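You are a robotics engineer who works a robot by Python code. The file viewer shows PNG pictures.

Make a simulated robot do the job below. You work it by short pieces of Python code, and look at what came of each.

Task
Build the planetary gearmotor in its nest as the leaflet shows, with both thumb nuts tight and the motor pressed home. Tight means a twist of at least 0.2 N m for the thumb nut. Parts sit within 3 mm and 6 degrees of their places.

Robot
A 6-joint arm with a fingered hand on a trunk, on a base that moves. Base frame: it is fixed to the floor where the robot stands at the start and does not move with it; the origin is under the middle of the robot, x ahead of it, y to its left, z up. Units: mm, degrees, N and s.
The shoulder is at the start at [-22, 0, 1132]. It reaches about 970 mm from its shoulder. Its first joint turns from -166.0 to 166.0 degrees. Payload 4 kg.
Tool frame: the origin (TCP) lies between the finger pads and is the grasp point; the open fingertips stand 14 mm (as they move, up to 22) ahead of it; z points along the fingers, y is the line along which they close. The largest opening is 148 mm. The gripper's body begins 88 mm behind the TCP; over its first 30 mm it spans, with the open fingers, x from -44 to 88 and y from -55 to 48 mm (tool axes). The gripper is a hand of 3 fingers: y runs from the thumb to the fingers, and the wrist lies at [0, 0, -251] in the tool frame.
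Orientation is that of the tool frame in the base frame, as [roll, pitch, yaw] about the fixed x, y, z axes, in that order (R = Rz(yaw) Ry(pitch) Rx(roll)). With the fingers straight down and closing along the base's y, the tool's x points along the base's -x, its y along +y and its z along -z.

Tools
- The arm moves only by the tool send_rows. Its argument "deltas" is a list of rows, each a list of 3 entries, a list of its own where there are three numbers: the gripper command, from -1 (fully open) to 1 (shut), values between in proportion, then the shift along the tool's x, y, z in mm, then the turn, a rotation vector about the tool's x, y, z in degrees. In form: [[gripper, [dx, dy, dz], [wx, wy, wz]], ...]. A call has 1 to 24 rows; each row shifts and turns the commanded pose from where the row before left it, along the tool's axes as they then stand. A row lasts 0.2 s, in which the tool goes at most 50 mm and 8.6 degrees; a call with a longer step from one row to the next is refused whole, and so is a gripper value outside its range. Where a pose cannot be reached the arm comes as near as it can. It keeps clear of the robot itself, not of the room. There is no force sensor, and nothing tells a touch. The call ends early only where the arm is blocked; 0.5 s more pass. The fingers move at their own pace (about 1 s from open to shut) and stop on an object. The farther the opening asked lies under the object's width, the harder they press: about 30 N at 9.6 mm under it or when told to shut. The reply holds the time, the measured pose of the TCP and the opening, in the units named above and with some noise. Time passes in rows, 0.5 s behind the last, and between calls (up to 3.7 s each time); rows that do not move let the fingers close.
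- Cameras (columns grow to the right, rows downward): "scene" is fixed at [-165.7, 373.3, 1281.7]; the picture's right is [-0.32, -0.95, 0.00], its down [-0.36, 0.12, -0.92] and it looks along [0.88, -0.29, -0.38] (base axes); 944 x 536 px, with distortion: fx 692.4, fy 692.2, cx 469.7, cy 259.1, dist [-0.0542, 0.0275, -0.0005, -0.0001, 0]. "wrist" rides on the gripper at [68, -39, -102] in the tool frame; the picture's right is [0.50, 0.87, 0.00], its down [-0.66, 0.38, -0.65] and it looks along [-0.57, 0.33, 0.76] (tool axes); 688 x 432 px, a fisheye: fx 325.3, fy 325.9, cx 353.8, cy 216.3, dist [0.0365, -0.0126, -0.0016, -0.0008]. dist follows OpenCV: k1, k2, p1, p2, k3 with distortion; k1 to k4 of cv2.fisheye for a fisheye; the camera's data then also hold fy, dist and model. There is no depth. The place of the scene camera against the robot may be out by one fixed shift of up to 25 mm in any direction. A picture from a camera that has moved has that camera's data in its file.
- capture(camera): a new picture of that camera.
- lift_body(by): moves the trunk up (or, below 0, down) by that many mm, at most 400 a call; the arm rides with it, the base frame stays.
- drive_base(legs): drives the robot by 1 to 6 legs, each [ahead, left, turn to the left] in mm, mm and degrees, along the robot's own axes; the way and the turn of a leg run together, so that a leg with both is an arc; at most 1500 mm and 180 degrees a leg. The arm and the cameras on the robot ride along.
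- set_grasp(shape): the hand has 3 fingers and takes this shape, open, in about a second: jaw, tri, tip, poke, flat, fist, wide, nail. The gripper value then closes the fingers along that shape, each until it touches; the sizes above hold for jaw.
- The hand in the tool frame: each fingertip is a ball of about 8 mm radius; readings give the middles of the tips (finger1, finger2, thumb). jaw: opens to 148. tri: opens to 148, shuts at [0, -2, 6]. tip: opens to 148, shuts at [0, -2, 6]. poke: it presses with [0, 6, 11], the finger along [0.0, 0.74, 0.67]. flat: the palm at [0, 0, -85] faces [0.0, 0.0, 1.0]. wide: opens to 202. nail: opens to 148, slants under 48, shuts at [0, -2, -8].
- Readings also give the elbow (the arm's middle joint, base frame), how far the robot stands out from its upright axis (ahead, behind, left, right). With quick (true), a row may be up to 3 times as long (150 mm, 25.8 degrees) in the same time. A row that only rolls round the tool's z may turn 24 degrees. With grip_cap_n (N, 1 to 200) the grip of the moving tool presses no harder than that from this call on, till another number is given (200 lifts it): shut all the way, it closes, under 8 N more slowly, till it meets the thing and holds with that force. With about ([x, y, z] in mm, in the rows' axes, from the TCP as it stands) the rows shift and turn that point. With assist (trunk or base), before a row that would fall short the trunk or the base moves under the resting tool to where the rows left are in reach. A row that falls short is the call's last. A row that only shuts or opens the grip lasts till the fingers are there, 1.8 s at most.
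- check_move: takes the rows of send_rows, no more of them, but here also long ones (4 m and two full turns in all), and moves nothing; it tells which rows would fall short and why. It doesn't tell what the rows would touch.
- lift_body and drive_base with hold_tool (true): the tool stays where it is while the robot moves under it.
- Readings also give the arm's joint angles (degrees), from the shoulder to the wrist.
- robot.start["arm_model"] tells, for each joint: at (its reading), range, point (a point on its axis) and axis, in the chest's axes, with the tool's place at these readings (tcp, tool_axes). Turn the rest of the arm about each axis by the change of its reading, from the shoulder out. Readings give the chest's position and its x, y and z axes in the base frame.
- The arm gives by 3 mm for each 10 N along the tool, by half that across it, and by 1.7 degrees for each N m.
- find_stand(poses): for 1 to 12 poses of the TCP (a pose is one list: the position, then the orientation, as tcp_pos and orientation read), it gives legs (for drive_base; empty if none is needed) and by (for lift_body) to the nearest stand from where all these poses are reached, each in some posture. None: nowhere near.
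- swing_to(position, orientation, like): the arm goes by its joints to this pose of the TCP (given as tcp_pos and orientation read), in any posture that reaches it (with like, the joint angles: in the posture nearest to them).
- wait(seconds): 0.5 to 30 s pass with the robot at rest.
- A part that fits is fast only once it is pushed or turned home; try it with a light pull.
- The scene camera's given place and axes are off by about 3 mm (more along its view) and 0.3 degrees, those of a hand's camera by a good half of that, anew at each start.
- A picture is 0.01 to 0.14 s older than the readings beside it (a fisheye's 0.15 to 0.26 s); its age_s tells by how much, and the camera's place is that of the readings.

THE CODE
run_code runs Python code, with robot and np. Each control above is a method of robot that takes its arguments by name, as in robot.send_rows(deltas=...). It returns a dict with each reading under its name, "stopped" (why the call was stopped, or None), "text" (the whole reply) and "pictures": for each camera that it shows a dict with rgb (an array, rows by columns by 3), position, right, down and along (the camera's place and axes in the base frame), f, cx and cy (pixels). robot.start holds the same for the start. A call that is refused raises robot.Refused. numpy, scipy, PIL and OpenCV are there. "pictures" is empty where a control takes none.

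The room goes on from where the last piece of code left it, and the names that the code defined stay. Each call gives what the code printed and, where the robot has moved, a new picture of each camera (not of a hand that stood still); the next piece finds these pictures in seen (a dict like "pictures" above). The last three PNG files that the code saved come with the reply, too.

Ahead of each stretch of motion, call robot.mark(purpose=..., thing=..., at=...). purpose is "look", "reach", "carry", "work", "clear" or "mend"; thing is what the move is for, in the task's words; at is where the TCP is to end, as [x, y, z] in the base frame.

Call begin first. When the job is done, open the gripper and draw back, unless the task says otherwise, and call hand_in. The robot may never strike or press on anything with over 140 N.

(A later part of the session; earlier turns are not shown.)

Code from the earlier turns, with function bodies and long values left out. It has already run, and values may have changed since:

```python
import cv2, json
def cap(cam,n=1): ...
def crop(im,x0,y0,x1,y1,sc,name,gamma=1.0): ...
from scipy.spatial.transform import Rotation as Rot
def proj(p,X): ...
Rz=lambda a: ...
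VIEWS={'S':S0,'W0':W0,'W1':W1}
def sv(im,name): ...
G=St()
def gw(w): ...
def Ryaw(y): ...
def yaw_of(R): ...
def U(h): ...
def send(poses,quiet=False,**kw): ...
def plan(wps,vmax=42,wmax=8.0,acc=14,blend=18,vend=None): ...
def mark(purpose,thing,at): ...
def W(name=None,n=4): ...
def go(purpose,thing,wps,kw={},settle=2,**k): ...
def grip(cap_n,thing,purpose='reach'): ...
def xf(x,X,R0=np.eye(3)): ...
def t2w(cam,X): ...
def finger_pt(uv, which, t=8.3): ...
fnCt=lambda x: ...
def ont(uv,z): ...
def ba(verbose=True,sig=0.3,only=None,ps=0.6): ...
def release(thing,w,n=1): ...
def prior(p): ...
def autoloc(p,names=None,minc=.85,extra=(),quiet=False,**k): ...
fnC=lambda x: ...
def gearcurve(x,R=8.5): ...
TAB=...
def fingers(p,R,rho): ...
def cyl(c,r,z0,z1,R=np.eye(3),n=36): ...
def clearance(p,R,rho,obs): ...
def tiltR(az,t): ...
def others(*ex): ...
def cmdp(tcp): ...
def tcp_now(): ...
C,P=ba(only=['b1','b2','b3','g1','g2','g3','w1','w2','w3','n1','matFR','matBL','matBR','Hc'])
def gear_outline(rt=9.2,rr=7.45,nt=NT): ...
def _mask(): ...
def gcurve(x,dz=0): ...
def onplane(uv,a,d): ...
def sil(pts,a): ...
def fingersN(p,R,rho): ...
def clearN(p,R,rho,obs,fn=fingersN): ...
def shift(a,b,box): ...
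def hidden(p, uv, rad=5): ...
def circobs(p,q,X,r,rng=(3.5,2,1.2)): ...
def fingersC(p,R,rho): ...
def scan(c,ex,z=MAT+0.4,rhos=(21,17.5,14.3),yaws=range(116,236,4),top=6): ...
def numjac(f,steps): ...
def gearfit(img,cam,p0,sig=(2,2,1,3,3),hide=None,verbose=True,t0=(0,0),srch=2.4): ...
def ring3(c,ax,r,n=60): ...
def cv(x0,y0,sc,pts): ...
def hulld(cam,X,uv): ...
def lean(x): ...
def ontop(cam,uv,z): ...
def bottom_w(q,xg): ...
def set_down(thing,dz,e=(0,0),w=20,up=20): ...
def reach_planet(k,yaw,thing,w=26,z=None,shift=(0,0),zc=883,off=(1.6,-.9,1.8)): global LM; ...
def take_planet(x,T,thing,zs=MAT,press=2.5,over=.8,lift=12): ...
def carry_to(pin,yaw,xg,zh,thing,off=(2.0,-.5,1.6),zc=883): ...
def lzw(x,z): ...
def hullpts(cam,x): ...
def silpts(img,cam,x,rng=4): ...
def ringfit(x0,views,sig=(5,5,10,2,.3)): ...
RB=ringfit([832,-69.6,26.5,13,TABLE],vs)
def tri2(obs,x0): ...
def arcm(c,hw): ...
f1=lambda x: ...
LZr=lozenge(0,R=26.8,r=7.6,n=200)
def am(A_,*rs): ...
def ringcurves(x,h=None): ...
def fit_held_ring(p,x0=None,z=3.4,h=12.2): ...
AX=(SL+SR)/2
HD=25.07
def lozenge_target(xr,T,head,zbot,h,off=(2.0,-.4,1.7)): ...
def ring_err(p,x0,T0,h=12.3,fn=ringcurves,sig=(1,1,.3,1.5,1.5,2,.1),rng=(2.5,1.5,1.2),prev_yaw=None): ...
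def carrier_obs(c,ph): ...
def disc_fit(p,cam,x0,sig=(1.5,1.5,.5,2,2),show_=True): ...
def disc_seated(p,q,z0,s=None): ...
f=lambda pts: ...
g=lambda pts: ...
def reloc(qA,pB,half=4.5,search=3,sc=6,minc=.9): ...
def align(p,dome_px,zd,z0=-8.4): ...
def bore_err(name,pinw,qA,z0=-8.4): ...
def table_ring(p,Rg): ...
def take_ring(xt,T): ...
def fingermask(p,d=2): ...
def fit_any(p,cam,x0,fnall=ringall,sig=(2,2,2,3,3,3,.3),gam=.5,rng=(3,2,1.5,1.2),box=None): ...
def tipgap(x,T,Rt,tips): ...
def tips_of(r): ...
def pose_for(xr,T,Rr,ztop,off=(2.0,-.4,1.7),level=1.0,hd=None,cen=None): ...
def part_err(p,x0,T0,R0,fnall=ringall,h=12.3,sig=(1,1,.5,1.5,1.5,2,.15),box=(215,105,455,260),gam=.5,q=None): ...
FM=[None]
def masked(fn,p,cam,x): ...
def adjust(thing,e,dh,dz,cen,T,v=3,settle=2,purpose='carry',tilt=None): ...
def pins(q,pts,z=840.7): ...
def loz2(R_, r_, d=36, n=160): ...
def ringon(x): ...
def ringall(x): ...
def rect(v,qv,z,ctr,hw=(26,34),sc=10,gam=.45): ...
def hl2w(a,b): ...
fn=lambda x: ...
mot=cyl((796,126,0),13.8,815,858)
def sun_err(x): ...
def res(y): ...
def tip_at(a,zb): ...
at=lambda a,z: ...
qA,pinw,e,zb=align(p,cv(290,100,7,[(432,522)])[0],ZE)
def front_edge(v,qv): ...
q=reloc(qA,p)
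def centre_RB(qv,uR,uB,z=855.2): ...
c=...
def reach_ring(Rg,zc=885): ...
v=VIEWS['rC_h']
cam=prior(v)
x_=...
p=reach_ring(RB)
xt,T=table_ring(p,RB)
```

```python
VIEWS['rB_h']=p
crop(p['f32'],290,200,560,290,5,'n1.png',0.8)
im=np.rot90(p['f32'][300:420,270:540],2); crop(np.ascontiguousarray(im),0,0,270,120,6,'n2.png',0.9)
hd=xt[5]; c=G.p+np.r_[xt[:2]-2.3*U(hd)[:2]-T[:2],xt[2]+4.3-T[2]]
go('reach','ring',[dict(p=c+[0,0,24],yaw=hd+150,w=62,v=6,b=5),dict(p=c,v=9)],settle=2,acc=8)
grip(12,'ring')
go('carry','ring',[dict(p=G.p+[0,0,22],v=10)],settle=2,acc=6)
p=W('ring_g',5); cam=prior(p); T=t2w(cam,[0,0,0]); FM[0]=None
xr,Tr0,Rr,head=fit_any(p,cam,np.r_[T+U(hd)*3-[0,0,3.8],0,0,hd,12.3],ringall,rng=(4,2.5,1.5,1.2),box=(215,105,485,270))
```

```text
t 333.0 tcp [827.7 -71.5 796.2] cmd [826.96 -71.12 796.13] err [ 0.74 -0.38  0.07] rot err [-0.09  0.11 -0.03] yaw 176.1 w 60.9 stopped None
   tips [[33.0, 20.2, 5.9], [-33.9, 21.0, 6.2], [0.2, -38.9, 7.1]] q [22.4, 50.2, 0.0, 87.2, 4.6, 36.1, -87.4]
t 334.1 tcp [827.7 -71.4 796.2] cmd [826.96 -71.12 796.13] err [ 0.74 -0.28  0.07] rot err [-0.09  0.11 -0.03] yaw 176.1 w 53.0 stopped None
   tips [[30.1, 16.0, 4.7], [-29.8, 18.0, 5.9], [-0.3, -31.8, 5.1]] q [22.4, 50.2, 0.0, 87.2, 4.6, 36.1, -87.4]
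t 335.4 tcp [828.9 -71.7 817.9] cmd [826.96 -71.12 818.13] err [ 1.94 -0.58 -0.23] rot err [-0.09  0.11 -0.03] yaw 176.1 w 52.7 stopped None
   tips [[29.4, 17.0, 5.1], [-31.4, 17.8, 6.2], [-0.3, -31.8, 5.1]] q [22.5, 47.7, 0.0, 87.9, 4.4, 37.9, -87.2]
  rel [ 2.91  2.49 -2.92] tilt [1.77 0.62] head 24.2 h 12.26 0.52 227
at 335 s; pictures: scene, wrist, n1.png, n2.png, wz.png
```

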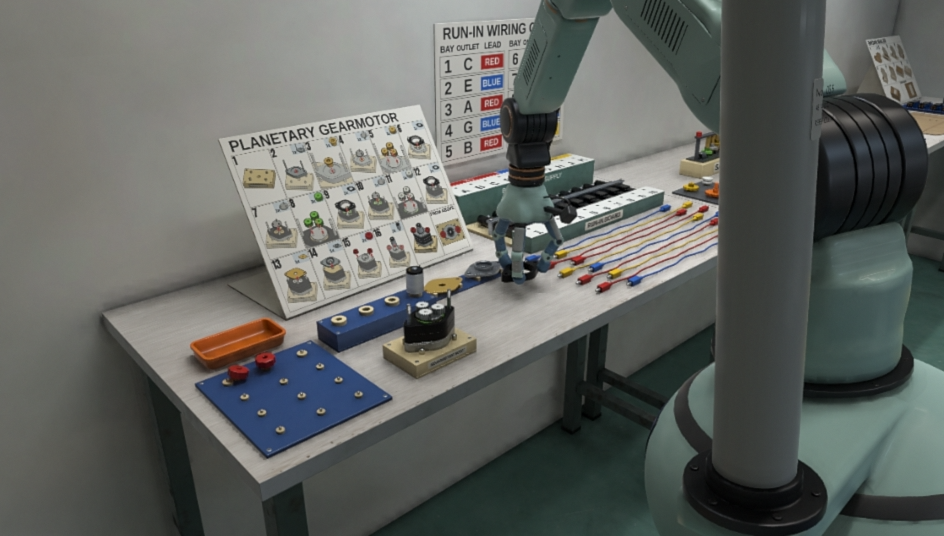

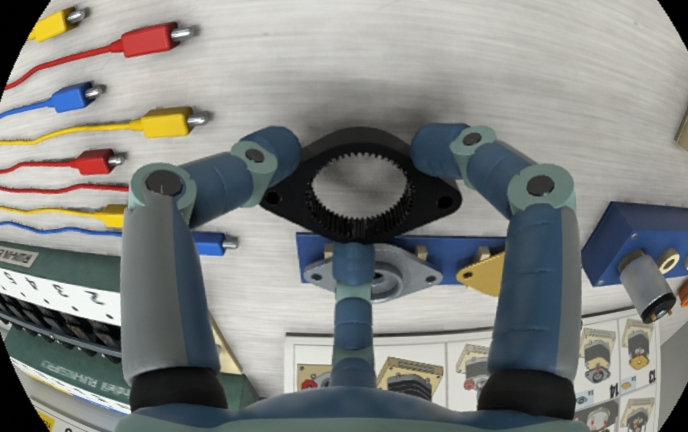

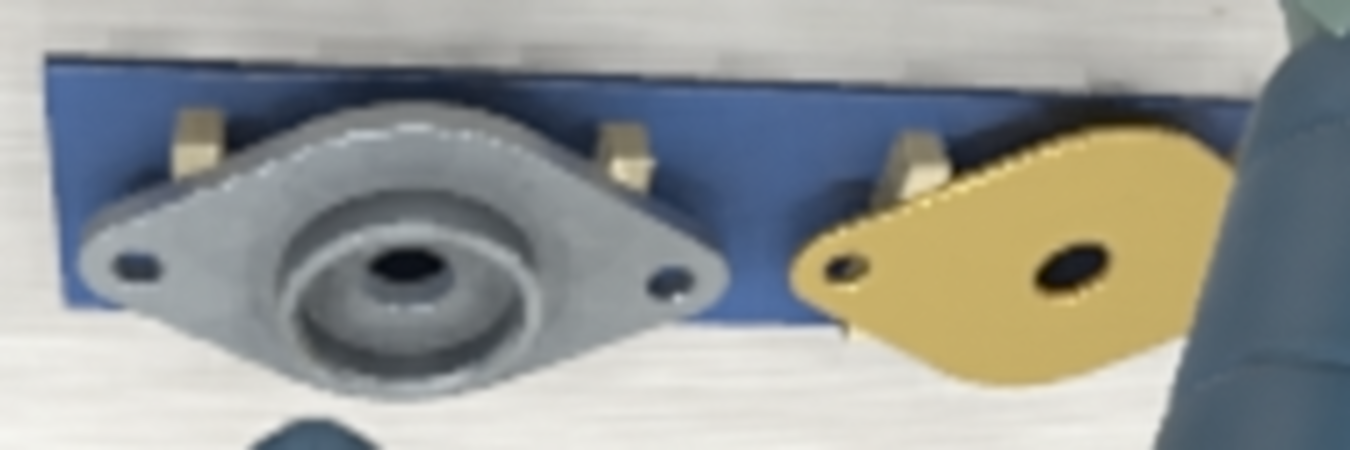

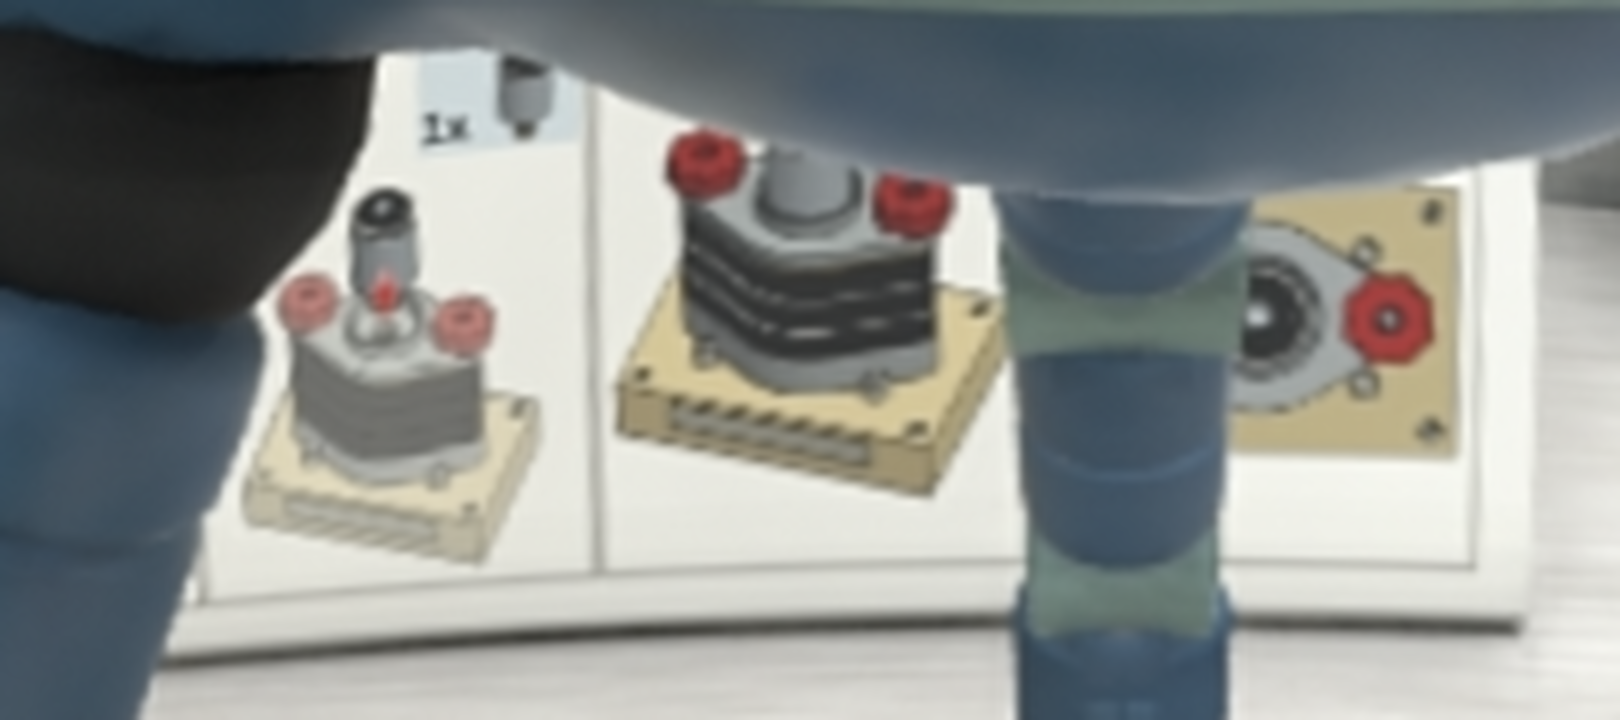

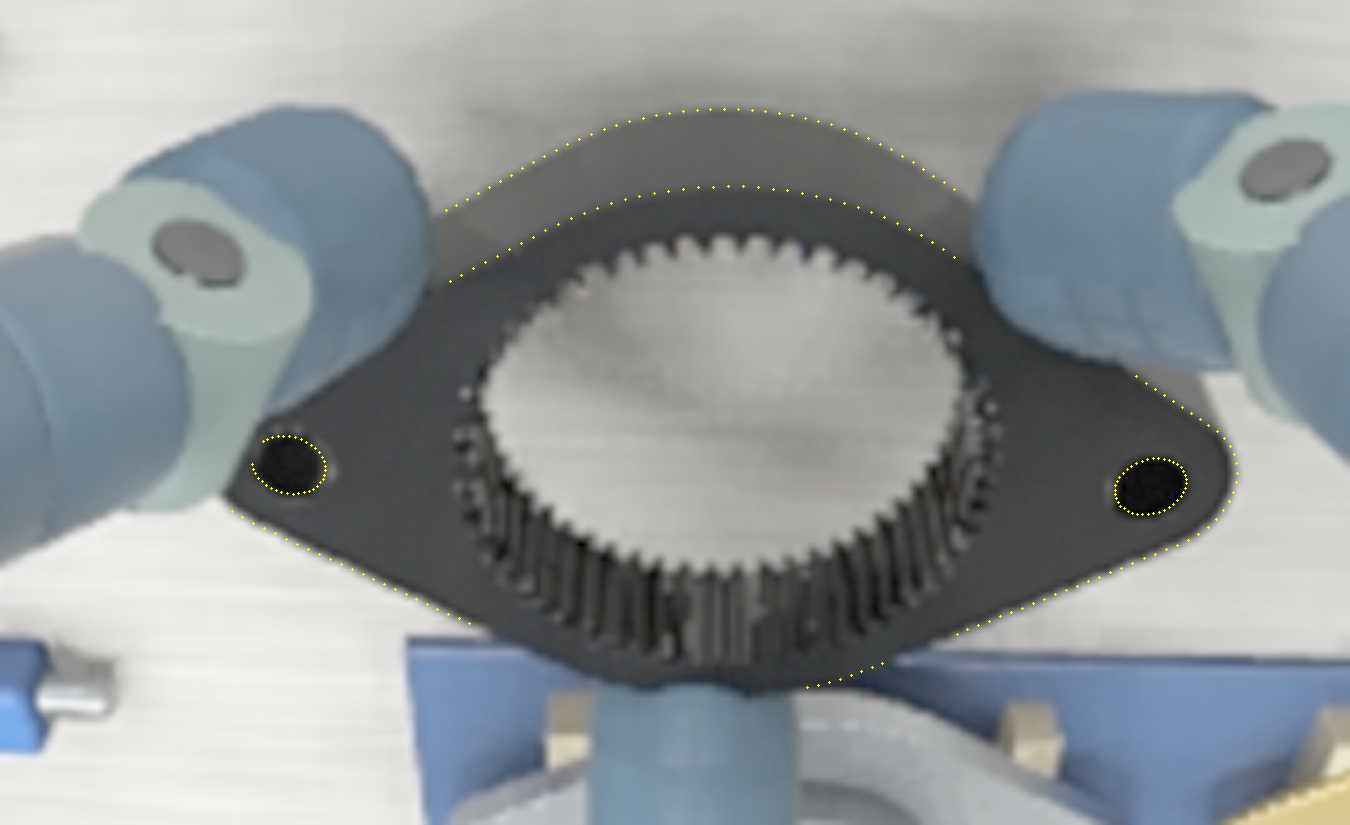

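```python
FM[0]=fingermask(p); R0=G.R.copy(); xr0=xr.copy(); xr0[6]=12.4
c,Rn=pose_for(xr,Tr0,Rr,875.5+12.3,level=.3,off=(1.6,-.2,1.5),cen=AX-hl2w(.8,0))
d=c[:2]-G.p[:2]; L=np.linalg.norm(d); d/=L
go('carry','ring',[dict(p=np.r_[G.p[:2]+d*(L-125),895],R=Rn,v=28,b=30),dict(p=c+[0,0,7],R=Rn,v=28,b=8),dict(p=c+[0,0,1],v=8)],settle=3,acc=6)
p=W('r3a',5)
x,T,e,dh,zb=part_err(p,xr0,Tr0,R0,box=(215,105,485,270)); print(e,dh,zb)
```

```text
t 339.1 tcp [654.5 135.1 890.1] cmd [654.3  137.21 890.18] err [ 0.2  -2.11 -0.08] rot err [-0.11  0.09  0.1 ] yaw 177.0 w 52.0 stopped None
   tips [[28.8, 17.9, 4.6], [-31.1, 19.1, 5.3], [0.6, -30.6, 4.6]] q [-5.5, 27.4, 0.0, 114.6, -1.2, 30.3, -55.9]
  loc shift [-0.17 -0.25 -1.1 ] [-0.11  0.04 -0.06] {'nsFR': 0.16, 'nsFL': 0.28, 'bsFL': 0.41, 'bsFR': 0.1, 'gL': 0.27, 'matFR': 0.23, 'matFL': 0.37}
  rel [ 4.11  3.35 -3.56] tilt [0.39 0.82] head 24.6 h 13.05 0.65 217
off [ 1.82 -0.27  0.87] stud-hole L [-0.48 -0.83 -2.88] R [-0.01 -0.47 -4.01]
[-0.24 -0.65] 0.46779284139299193 875.1978875807572
at 339 s; pictures: scene, wrist, wz.png
```

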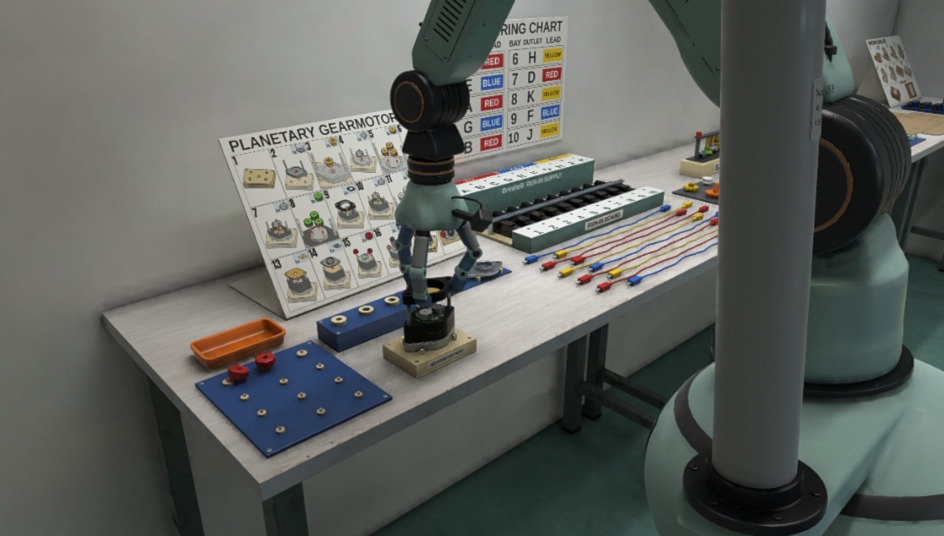

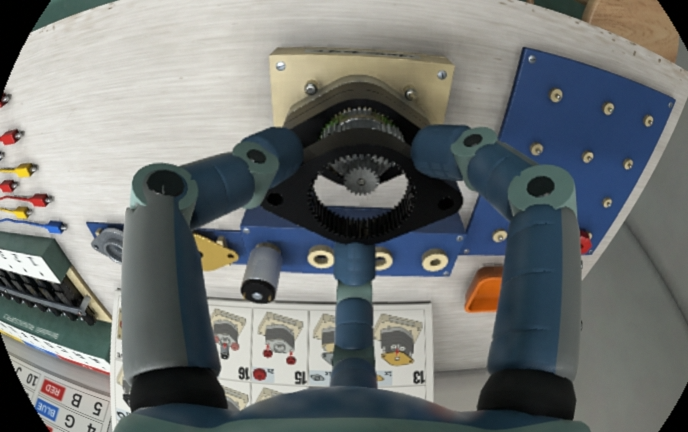

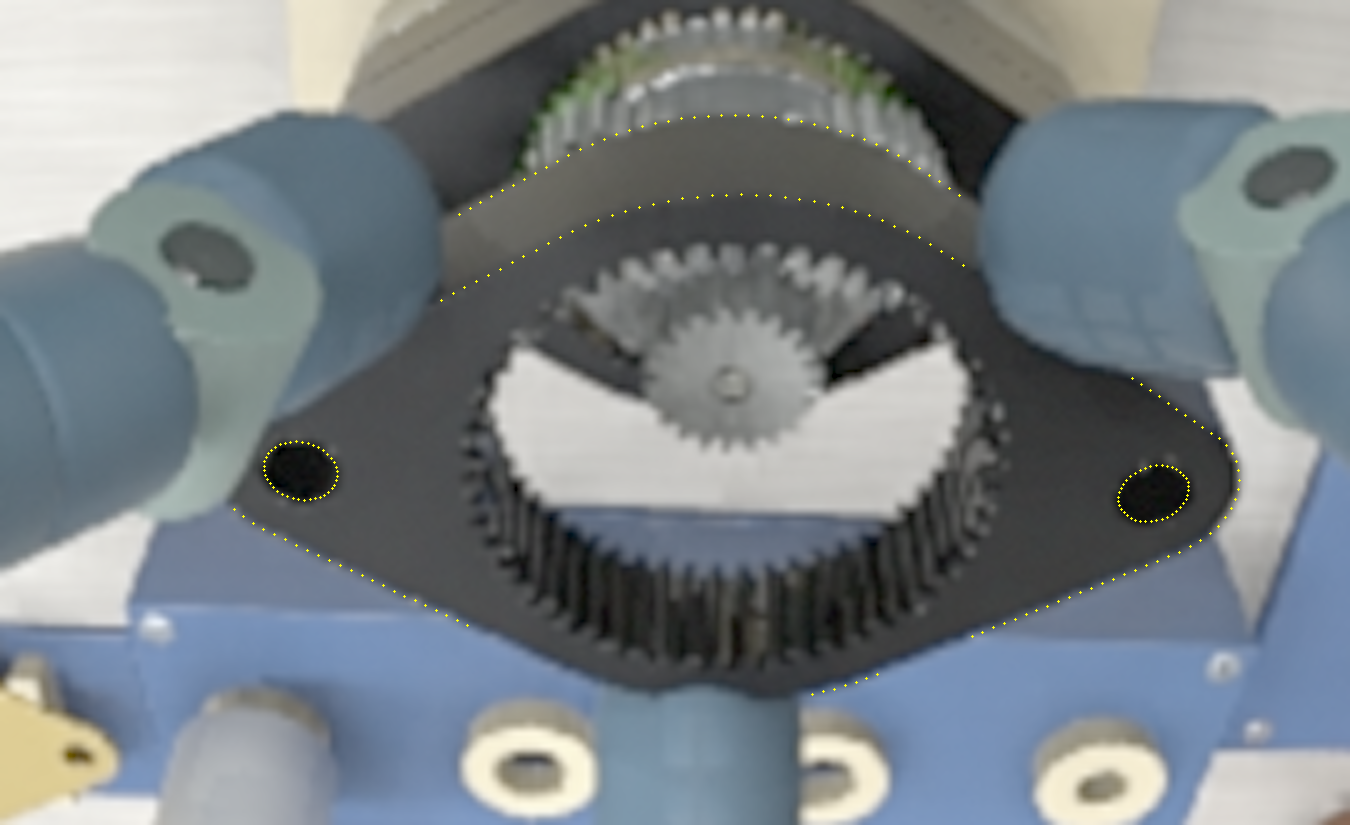

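```python
x1,T1,R1=x.copy(),T.copy(),G.R.copy(); x1[6]=12.6
D=Rz(.35)@Rot.from_rotvec(np.radians(np.cross(hl2w(0,.6),[0,0,1.]))).as_matrix(); Rn=D@G.R; ee=np.array([-.1,-.7])
go('carry','ring',[dict(p=G.p+np.r_[ee,-1.5],R=Rn,v=1.5,b=.5),dict(p=G.p+np.r_[ee,-12],v=2.2)],settle=2,acc=6)
p=W('r3b',5)
x,T,e,dh,zb=part_err(p,x1,T1,R1,box=(215,105,485,270)); print(e,dh,zb)
```

```text
t 341.0 tcp [655.6 134.2 878.9] cmd [654.2  136.51 878.18] err [ 1.4  -2.31  0.72] rot err [-0.14  0.1   0.25] yaw 177.3 w 52.4 stopped None
   tips [[28.8, 17.9, 4.6], [-31.1, 19.1, 5.3], [0.6, -30.6, 4.6]] q [-5.0, 28.8, 0.0, 114.8, 0.4, 28.7, -58.3]
  loc shift [ 0.02 -0.78 -0.5 ] [ 0.01 -0.   -0.02] {'nsFR': 0.15, 'nsFL': 0.19, 'bsFL': 0.56, 'bsFR': 0.24, 'gL': 0.18, 'matFR': 0.23, 'matFL': 0.41}
  rel [ 3.66  3.37 -2.97] tilt [1.   0.18] head 24.98 h 13.06 0.57 194
off [ 1.8  -0.45  1.46] stud-hole L [0.48 0.23 7.54] R [0.53 0.4  7.22]
[0.51 0.31] 0.09216663910470402 864.3684632200191
at 341 s; pictures: scene, wrist, wz.png
```

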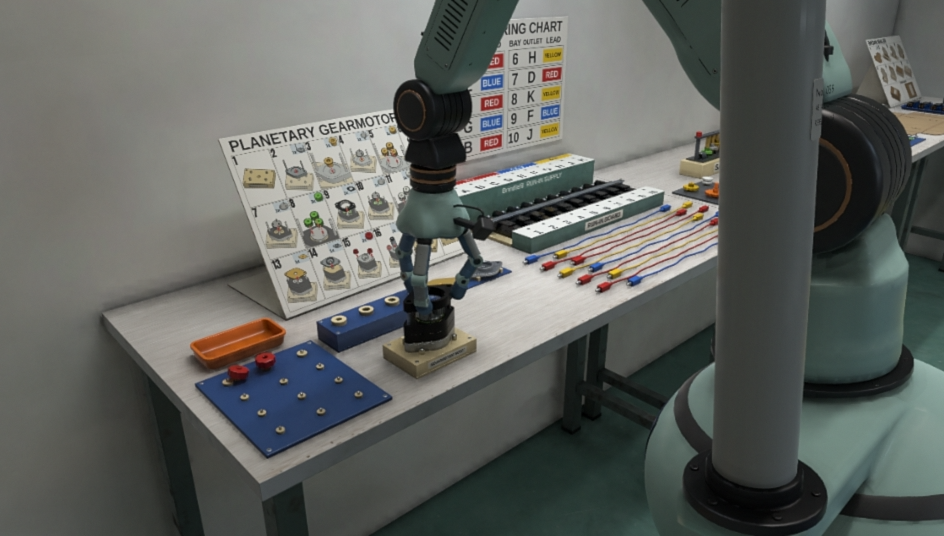

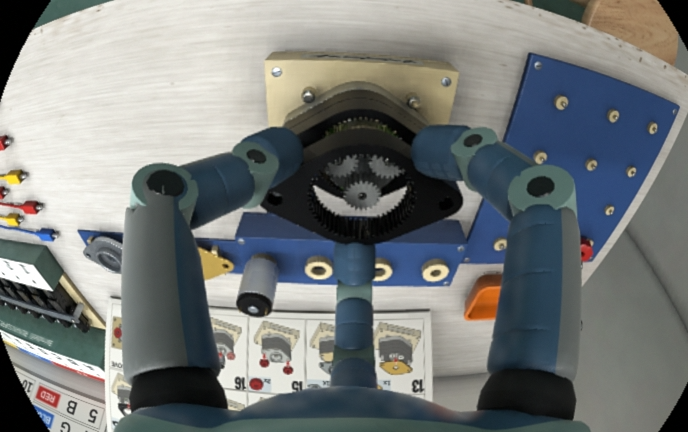

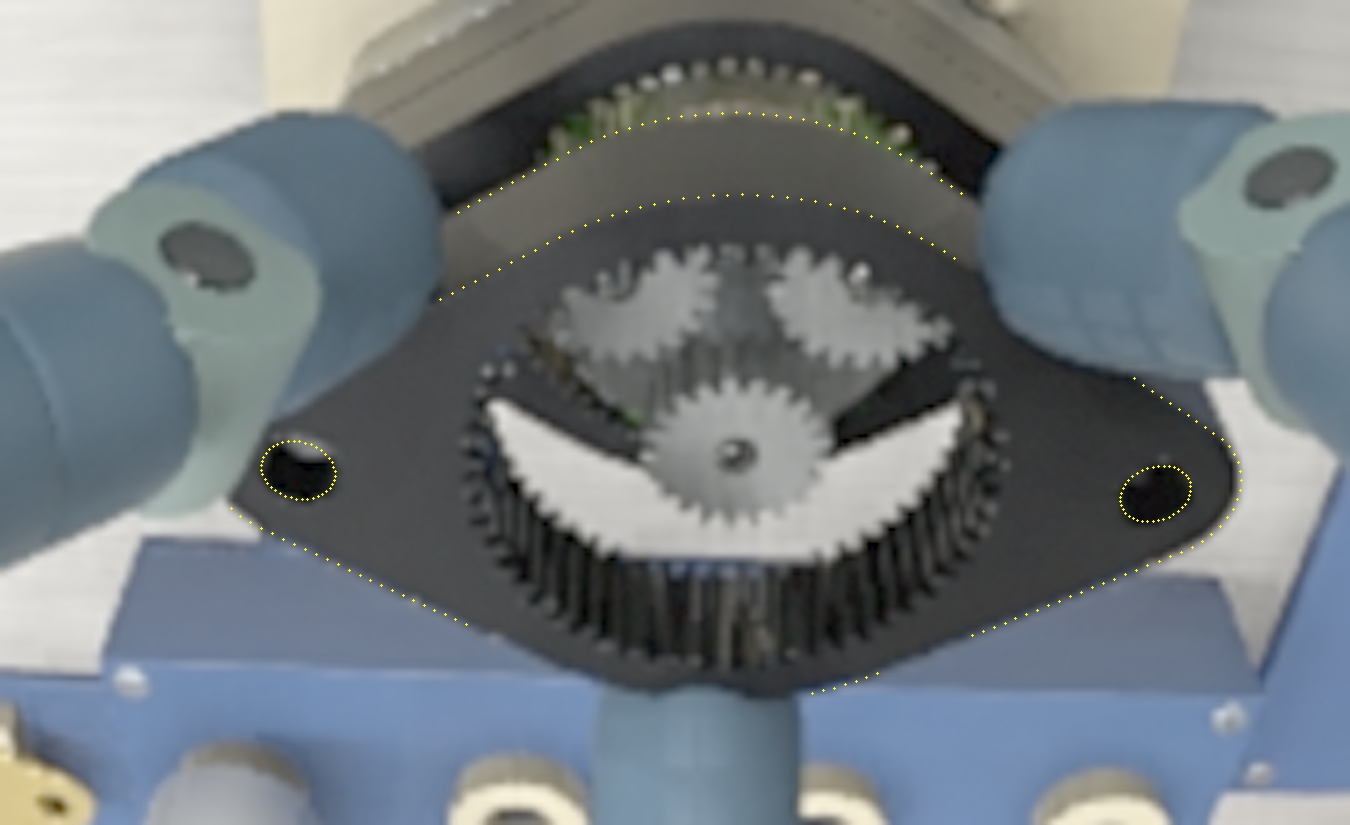

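```python
q=autoloc(p,quiet=True); X=pins(q,cv(215,105,5,[(617,283),(737,455),(861,276)]),855.2)
x1,T1,R1=x.copy(),T.copy(),G.R.copy(); x1[6]=12.8
ee=hl2w(-.1,.9)
go('carry','ring',[dict(p=G.p+ee+[0,0,-7],v=5,b=1),dict(p=G.p+ee+[0,0,-11.6],v=1.6)],settle=2,acc=6)
p=W('r3c',5); q=autoloc(p); print(t2w(q,[0,0,0])-G.p)
crop(p['f32'],235,105,485,275,5,'wz.png',0.55)
```

```text
centre [657.91 141.95] -AX [-0.32  1.1 ] in (head,left) [0.18 1.13] r [12.77 13.4  13.03] az [267.7  28.1 150.3]
t 342.5 tcp [654.2 135.5 866.8] cmd [653.73 137.28 866.58] err [ 0.47 -1.78  0.22] rot err [-0.04  0.1   0.25] yaw 177.3 w 52.5 stopped None
   tips [[28.8, 17.9, 4.6], [-31.1, 19.1, 5.3], [0.6, -30.6, 4.6]] q [-5.1, 30.3, 0.0, 114.7, 0.4, 27.3, -58.2]
  loc shift [ 0.21 -0.72 -0.48] [-0.08 -0.01 -0.02] {'nsFR': 0.25, 'nsFL': 0.19, 'bsFL': 0.34, 'bsFR': 0.25, 'gL': 0.19, 'matFR': 0.16}
[ 1.91 -0.35  1.44]
at 343 s; pictures: scene, wrist, wz.png
```

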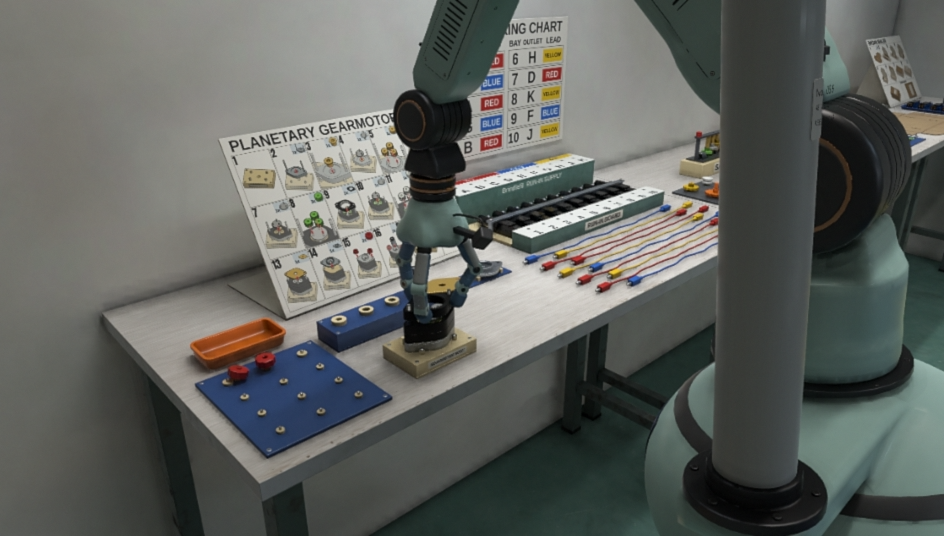

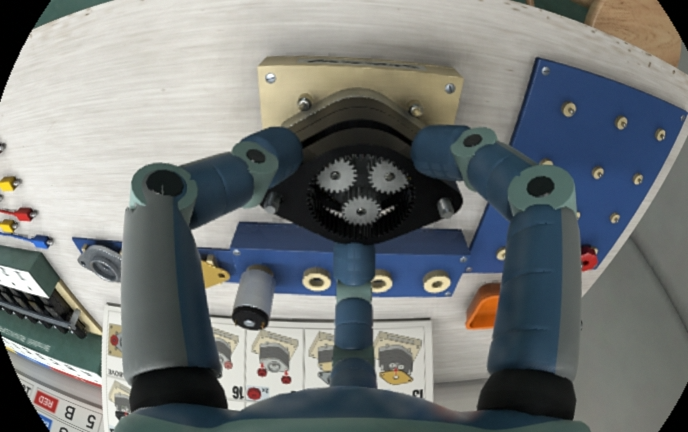

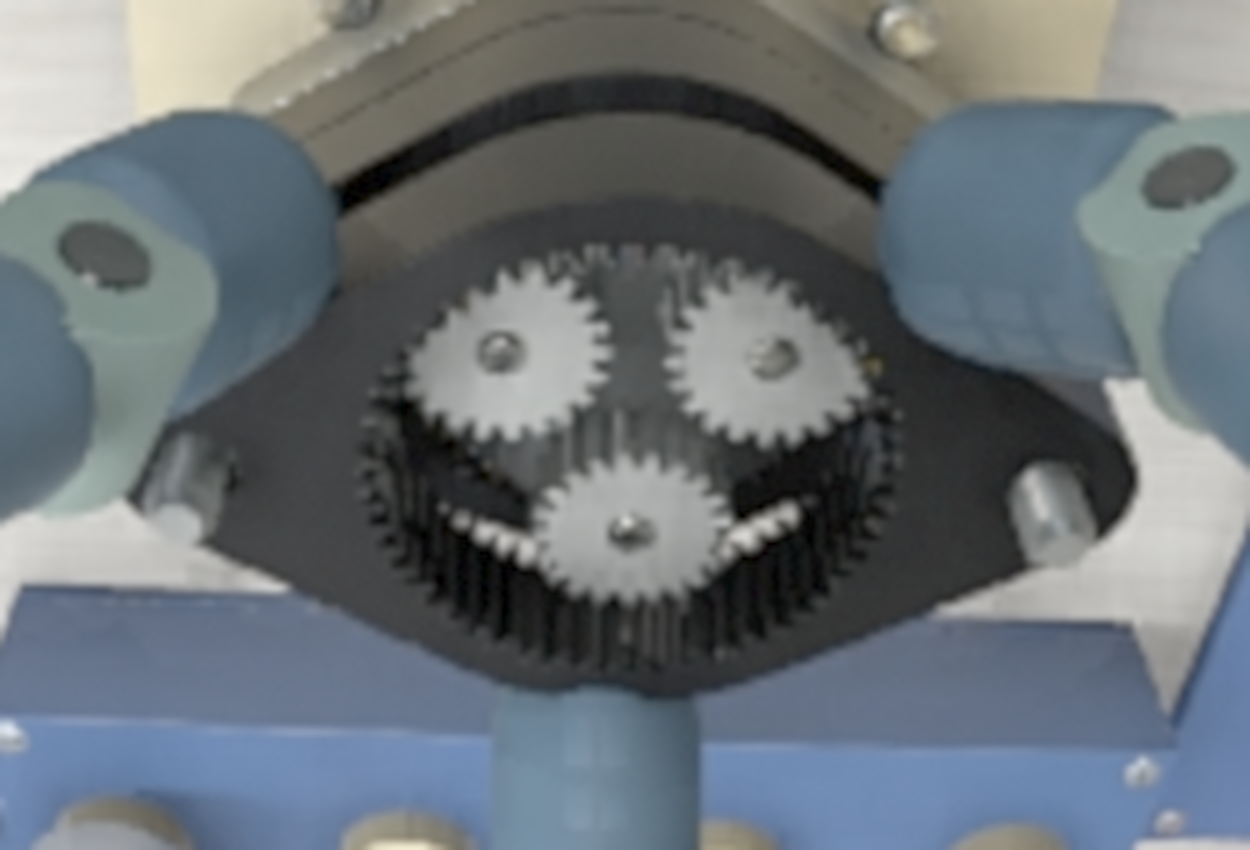

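```python
r=go('carry','ring',[dict(p=G.p+hl2w(0,-.5)+[0,0,-11.0],v=3)],settle=2,acc=6)
p=W('r3d',5); q=autoloc(p); o=t2w(q,[0,0,0])-G.p; print(o)
crop(p['f32'],235,105,485,275,5,'n1.png',0.55)
if o[2]<3.5:
    p0=G.p.copy(); R0=G.R.copy(); mark('clear','ring',p0+[0,0,38])
    send([(p0+[0,0,.3],R0,gw(60)),(p0+[0,0,.6],R0,gw(64))],grip_cap_n=200,quiet=True)
    go('clear','ring',[dict(p=p0+[0,0,20],w=64,v=14,b=6),dict(p=p0+[0,0,38],R=Ryaw(176),w=64,v=20)],settle=2)
    p=W('r3e',6); q=autoloc(p); crop(p['f32'],255,85,465,245,6,'wz.png',0.55)
```

```text
t 343.8 tcp [653.8 136.3 857.1] cmd [653.94 136.83 855.58] err [-0.14 -0.53  1.52] rot err [-0.14  0.    0.25] yaw 177.3 w 51.6 stopped None
   tips [[28.8, 17.9, 4.6], [-31.4, 19.7, 4.9], [-0.2, -32.0, 6.1]] q [-5.1, 31.6, 0.0, 114.6, 0.2, 26.1, -58.1]
  loc shift [-0.18 -1.01  0.76] [-0.04  0.06 -0.14] {'nsFR': 0.18, 'nsFL': 0.12, 'bsFL': 0.21, 'bsFR': 0.16, 'gL': 0.09, 'matFR': 0.03}
[ 1.76 -0.54  2.87]
t 346.1 tcp [654.7 134.7 894.7] cmd [653.94 136.83 893.58] err [ 0.76 -2.13  1.12] rot err [0.21 0.09 0.2 ] yaw 176.0 w 64.2 stopped None
   tips [[34.5, 19.9, 4.4], [-34.6, 19.2, 6.2], [0.3, -40.9, 5.5]] q [-5.3, 27.1, 0.0, 114.5, -0.8, 31.3, -55.5]
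  loc shift [-0.19 -1.55 -1.65] [-0.03 -0.1  -0.01] {'nsFR': 0.27, 'nsFL': 0.27, 'bsFL': 0.2, 'bsFR': 0.08, 'gc': 0.58, 'gL': 0.15, 'matFR': 0.2, 'matFL': 0.68}
at 346 s; pictures: scene, wrist, n1.png, wz.png
```

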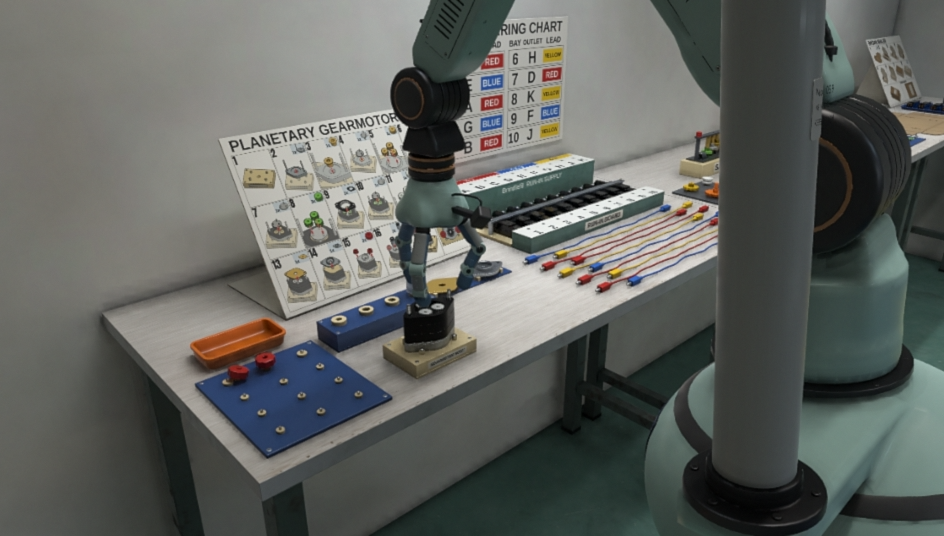

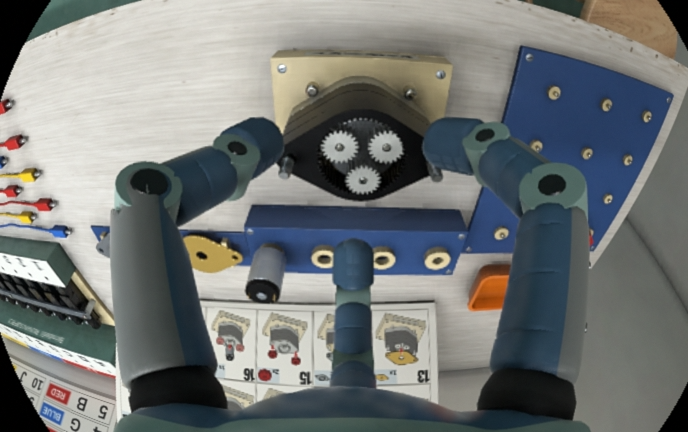

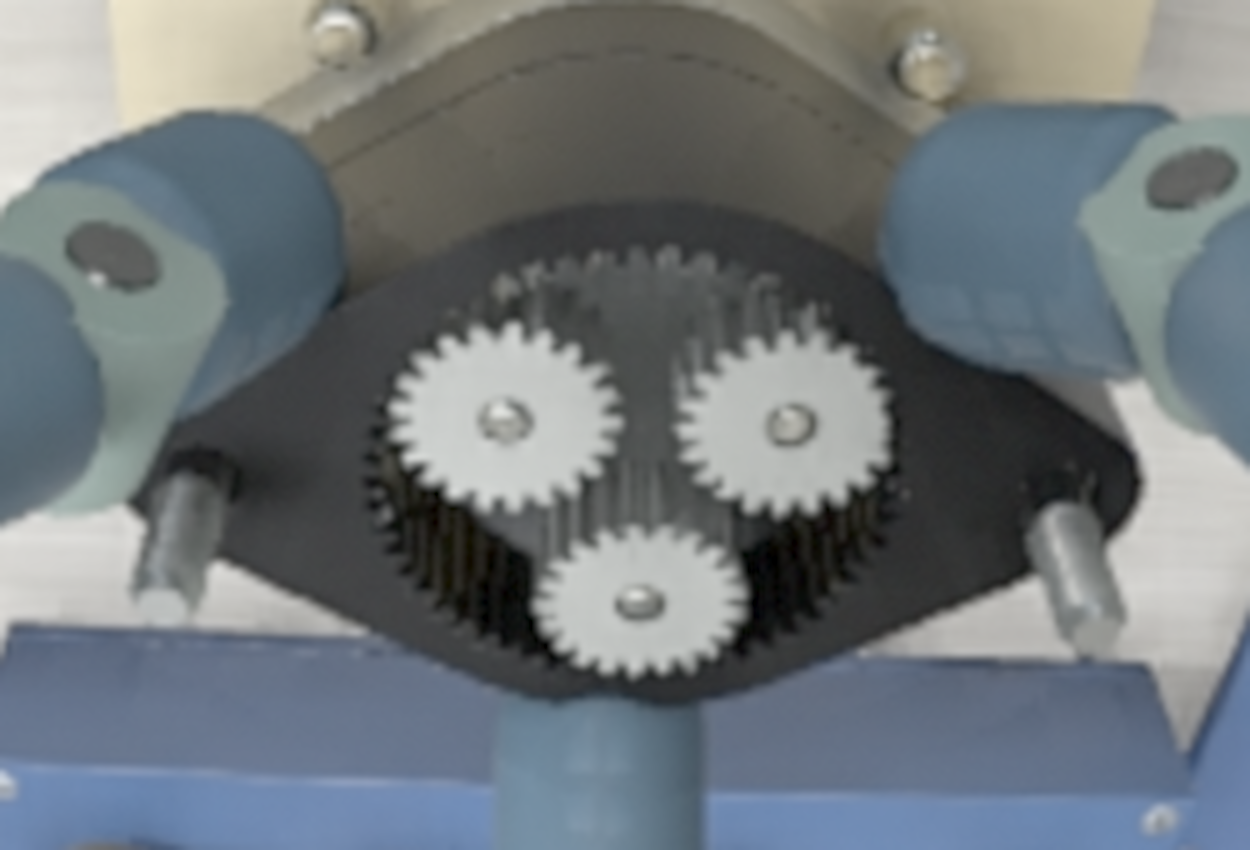

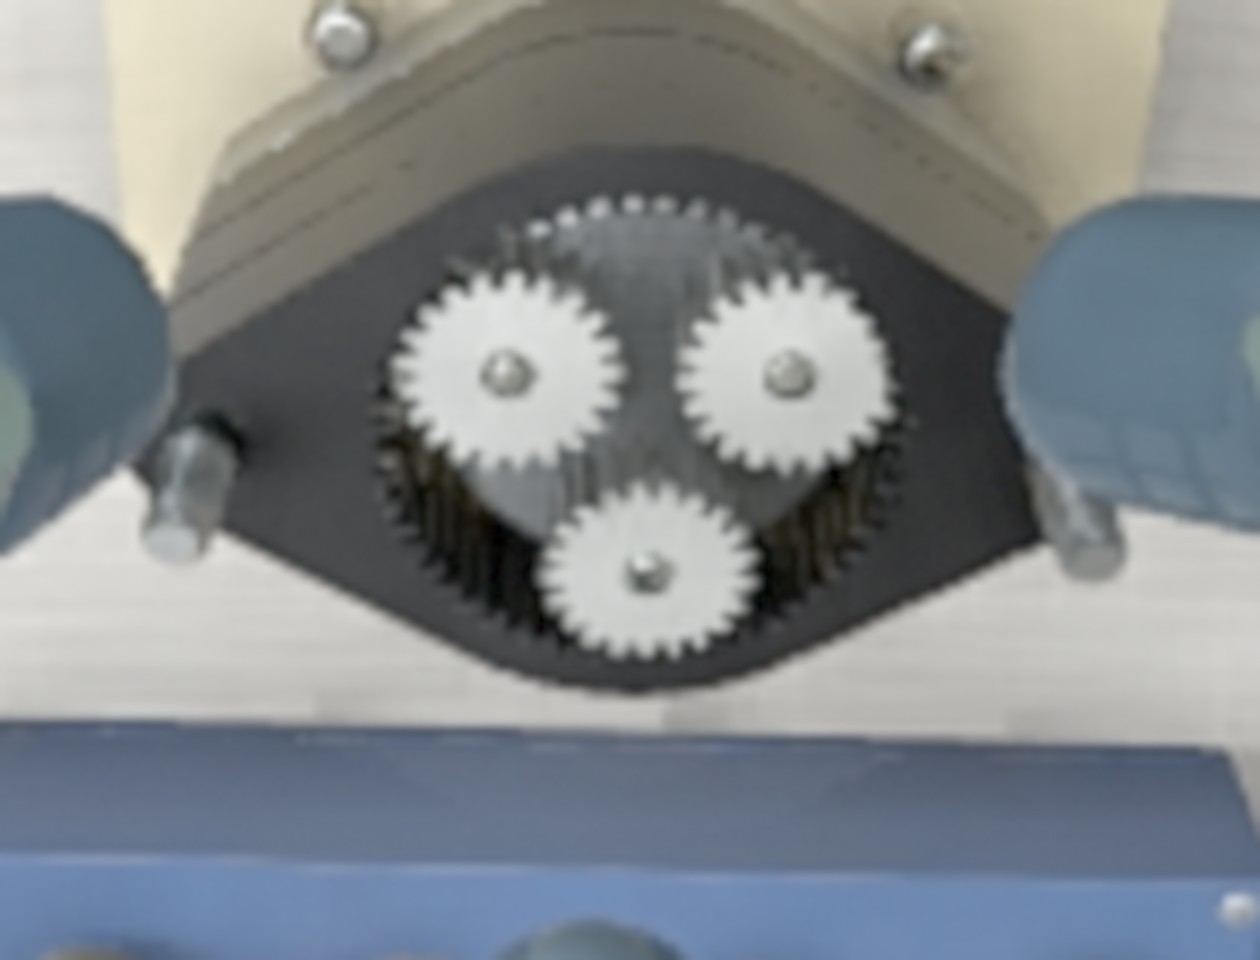

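```python
X3=pins(q,cv(255,85,6,[(506,373),(648,572),(789,375)]),855.2); PC3=X3.mean(0)
GC=np.array(P['gc']); print(GC,P['gL'],P.get('gR'),P.get('mL'),P.get('mR'))
def rect2(v,qv,z,ctr,hd,hw=(40,55),sc=8,gam=.7,grid=10):
    a,b=np.meshgrid(np.arange(hw[1],-hw[1],-1/sc),np.arange(hw[0],-hw[0],-1/sc))
    X=np.r_[ctr[:2],z]+b.reshape(-1,1)*U(hd)+a.reshape(-1,1)*U(hd+90)
    uv=proj(qv,X).astype(np.float32).reshape(*a.shape,2)
    im=cv2.remap(v['f32'].astype(np.float32),uv[...,0],uv[...,1],cv2.INTER_CUBIC)
    im=(255*(np.clip(im,0,255)/255)**gam).astype(np.uint8).copy()
    for i in range(-100,101,grid):
        for j in range(-100,101,grid):
            cv2.circle(im,(int((hw[1]-i)*sc),int((hw[0]-j)*sc)),2 if (i or j) else 4,(255,0,0),-1)
    return im
ims=[]
for nm in ('rA','rA2','rB_h','rC_h'):
    v=VIEWS[nm]; qa=autoloc(v,names=['gc','gL'],minc=.7); print(nm,v['cmd'][0]); ims.append(rect2(v,qa,791.6,GC,24.8,sc=6))
sv(np.vstack([np.hstack(ims[:2]),np.hstack(ims[2:])]),'wz.png')
s=cap('scene',12); crop(s['f32'],400,250,520,310,12,'sz.png',.8)
```

```text
centre [658.05 142.22] -AX [-0.17  1.37] in (head,left) [0.43 1.32] r [13.42 13.14 13.16] az [266.6  27.3 145.9]
[857.    65.79 791.64] [842.34  98.48 792.05] [872.47  33.19 791.73] [882.83   9.18 795.  ] [912.57 -56.22 794.89]
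  loc shift [ 0.18 -0.23  0.01] [-0.01 -0.04  0.01] {'gL': 0.03}
rA [770.32  29.5  836.3 ]
  loc shift [-0.05  0.37  0.28] [-0.04  0.05 -0.01] {'gL': 0.04}
rA2 [769.99  28.62 795.1 ]
  loc shift [ 0.03 -0.08 -0.07] [ 0.01 -0.02 -0.  ] {'gc': 0.01}
rB_h [827.01 -71.11 838.  ]
  loc shift [-0.01 -0.38 -0.5 ] [ 0.1  -0.1  -0.02] {'gc': 0.09}
rC_h [ 738.28 -106.96  836.  ]
at 346 s; pictures: wz.png, sz.png
```

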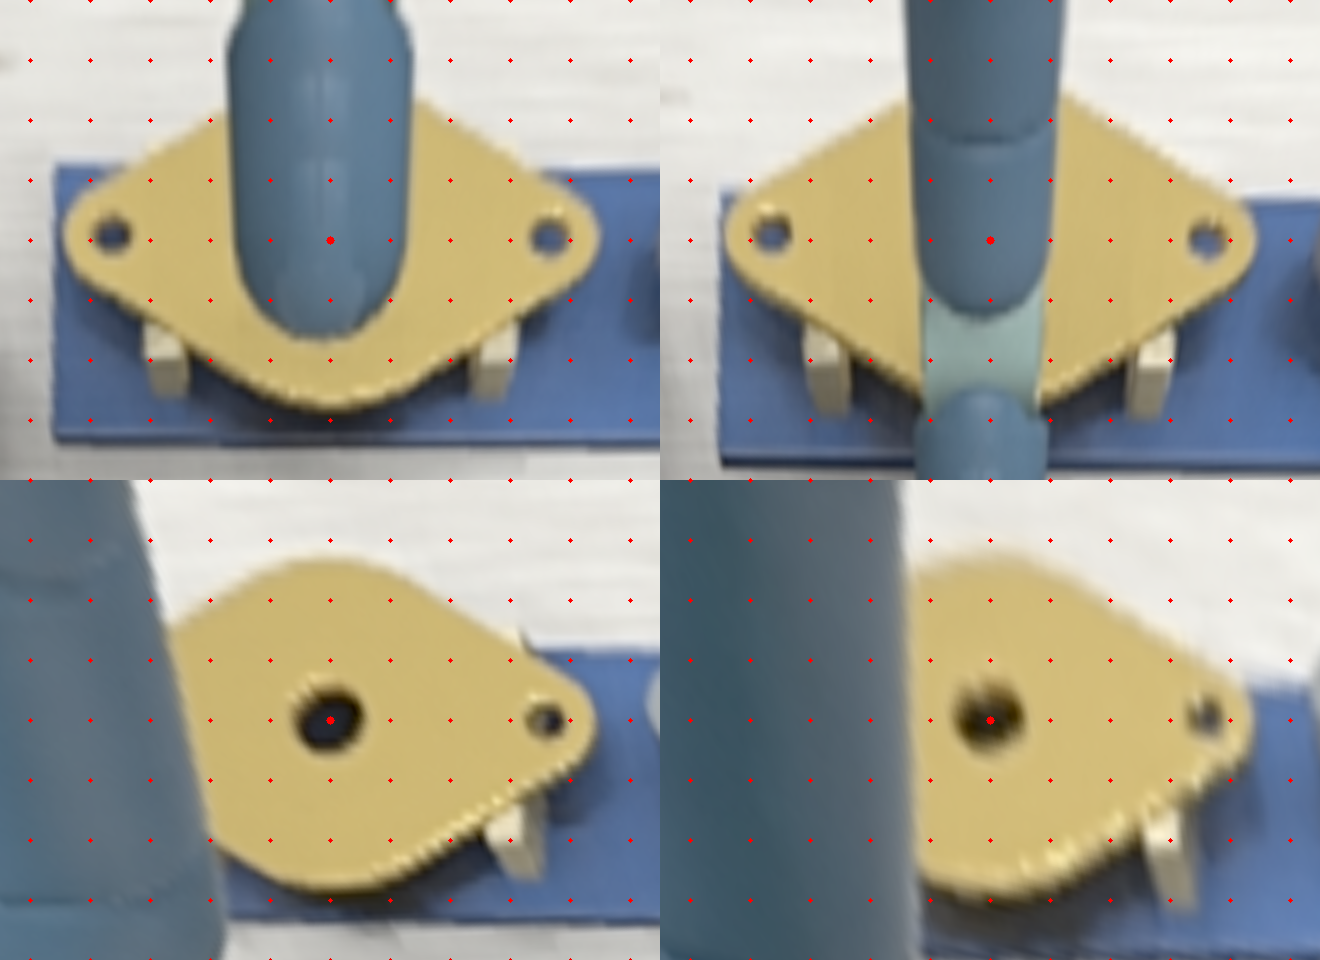

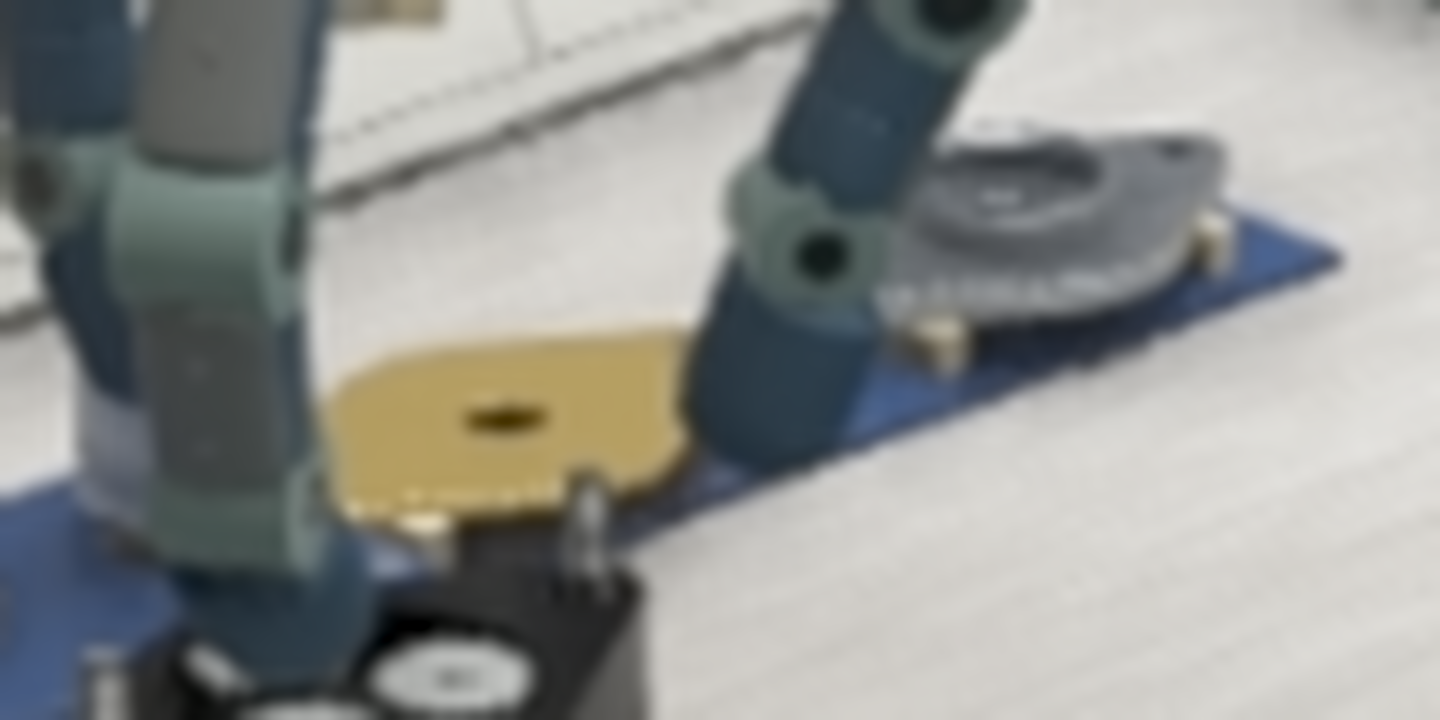

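```python
GH=np.degrees(np.arctan2(*(P['gL']-P['gR'])[1::-1]))-90; print(GH,TAB)
def boxpts(c,hd,h0,h1,l0,l1,z0,z1,st=1.5):
    H=np.linspace(h0,h1,int((h1-h0)/st)+2);L_=np.linspace(l0,l1,int((l1-l0)/st)+2);Z=np.linspace(z0,z1,int((z1-z0)/st)+2)
    a,b,z=np.meshgrid(H,L_,Z); m=(a==h0)|(a==h1)|(b==l0)|(b==l1)|(z==z1)
    return np.c_[c[0]+a[m]*np.cos(np.radians(hd))-b[m]*np.sin(np.radians(hd)),c[1]+a[m]*np.sin(np.radians(hd))+b[m]*np.cos(np.radians(hd)),z[m]]
blk=boxpts((779,97),24.3,0,54,0,60,783,809.4)
MC=(P['mL']+P['mR'])/2
mp=np.vstack([xf(np.r_[MC[:2],z,0,0,24.5],LZr) for z in (789,792,795)]+[cyl((MC[0],MC[1],0),16.5,795,803)])
for yw,sg in ((GH+150,-1),(GH+90,1),(GH+210,1)):
    c=np.r_[GC[:2]+sg*10.3*U(GH)[:2],796.5]
    print(round(yw),[clearance(c,Ryaw(yw),r_,{k:o_}) for r_ in (49,) for k,o_ in dict(mot=mot,blk=blk,mp=mp).items()],[clearance(c+[0,0,dz],Ryaw(yw),49,dict(mot=mot,blk=blk)) for dz in (20,40,60)])
```

```text
24.775940744964714 {'F': array([[  5.7,  22.4,  -6.2,  37.9, -36.8],
       [ 15.3,  31.7,  -7.3,  46.5, -37.5],
       [ 25.7,  41.5,  -7.8,  53.5, -39.4],
       [ 48.5,  60.7, -11.2,  64.6, -44.7],
       [ 82. ,  78.5, -14.6,  67. , -46.3]]), 'T': array([[  6. ,  16. , -12. ,  39. , -36. ],
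       [ 15.3,  25.3, -12.4,  47.8, -37.4],
       [ 26. ,  36.9, -13. ,  56.6, -40. ],
       [ 49. ,  54.4, -14.5,  67.1, -45.2],
       [ 82. ,  79. , -15. ,  66.5, -46. ]])}
175 [(np.float64(4.0), 'mot'), (np.float64(-1.6), 'blk'), (np.float64(22.3), 'mp')] [(np.float64(4.4), 'mot'), (np.float64(5.9), 'mot'), (np.float64(8.3), 'mot')]
115 [(np.float64(51.9), 'mot'), (np.float64(33.1), 'blk'), (np.float64(22.7), 'mp')] [(np.float64(33.1), 'blk'), (np.float64(37.8), 'blk'), (np.float64(49.3), 'blk')]
235 [(np.float64(51.9), 'mot'), (np.float64(33.1), 'blk'), (np.float64(22.8), 'mp')] [(np.float64(33.1), 'blk'), (np.float64(37.8), 'blk'), (np.float64(49.3), 'blk')]
at 346 s; pictures: none, as the robot has not moved
```

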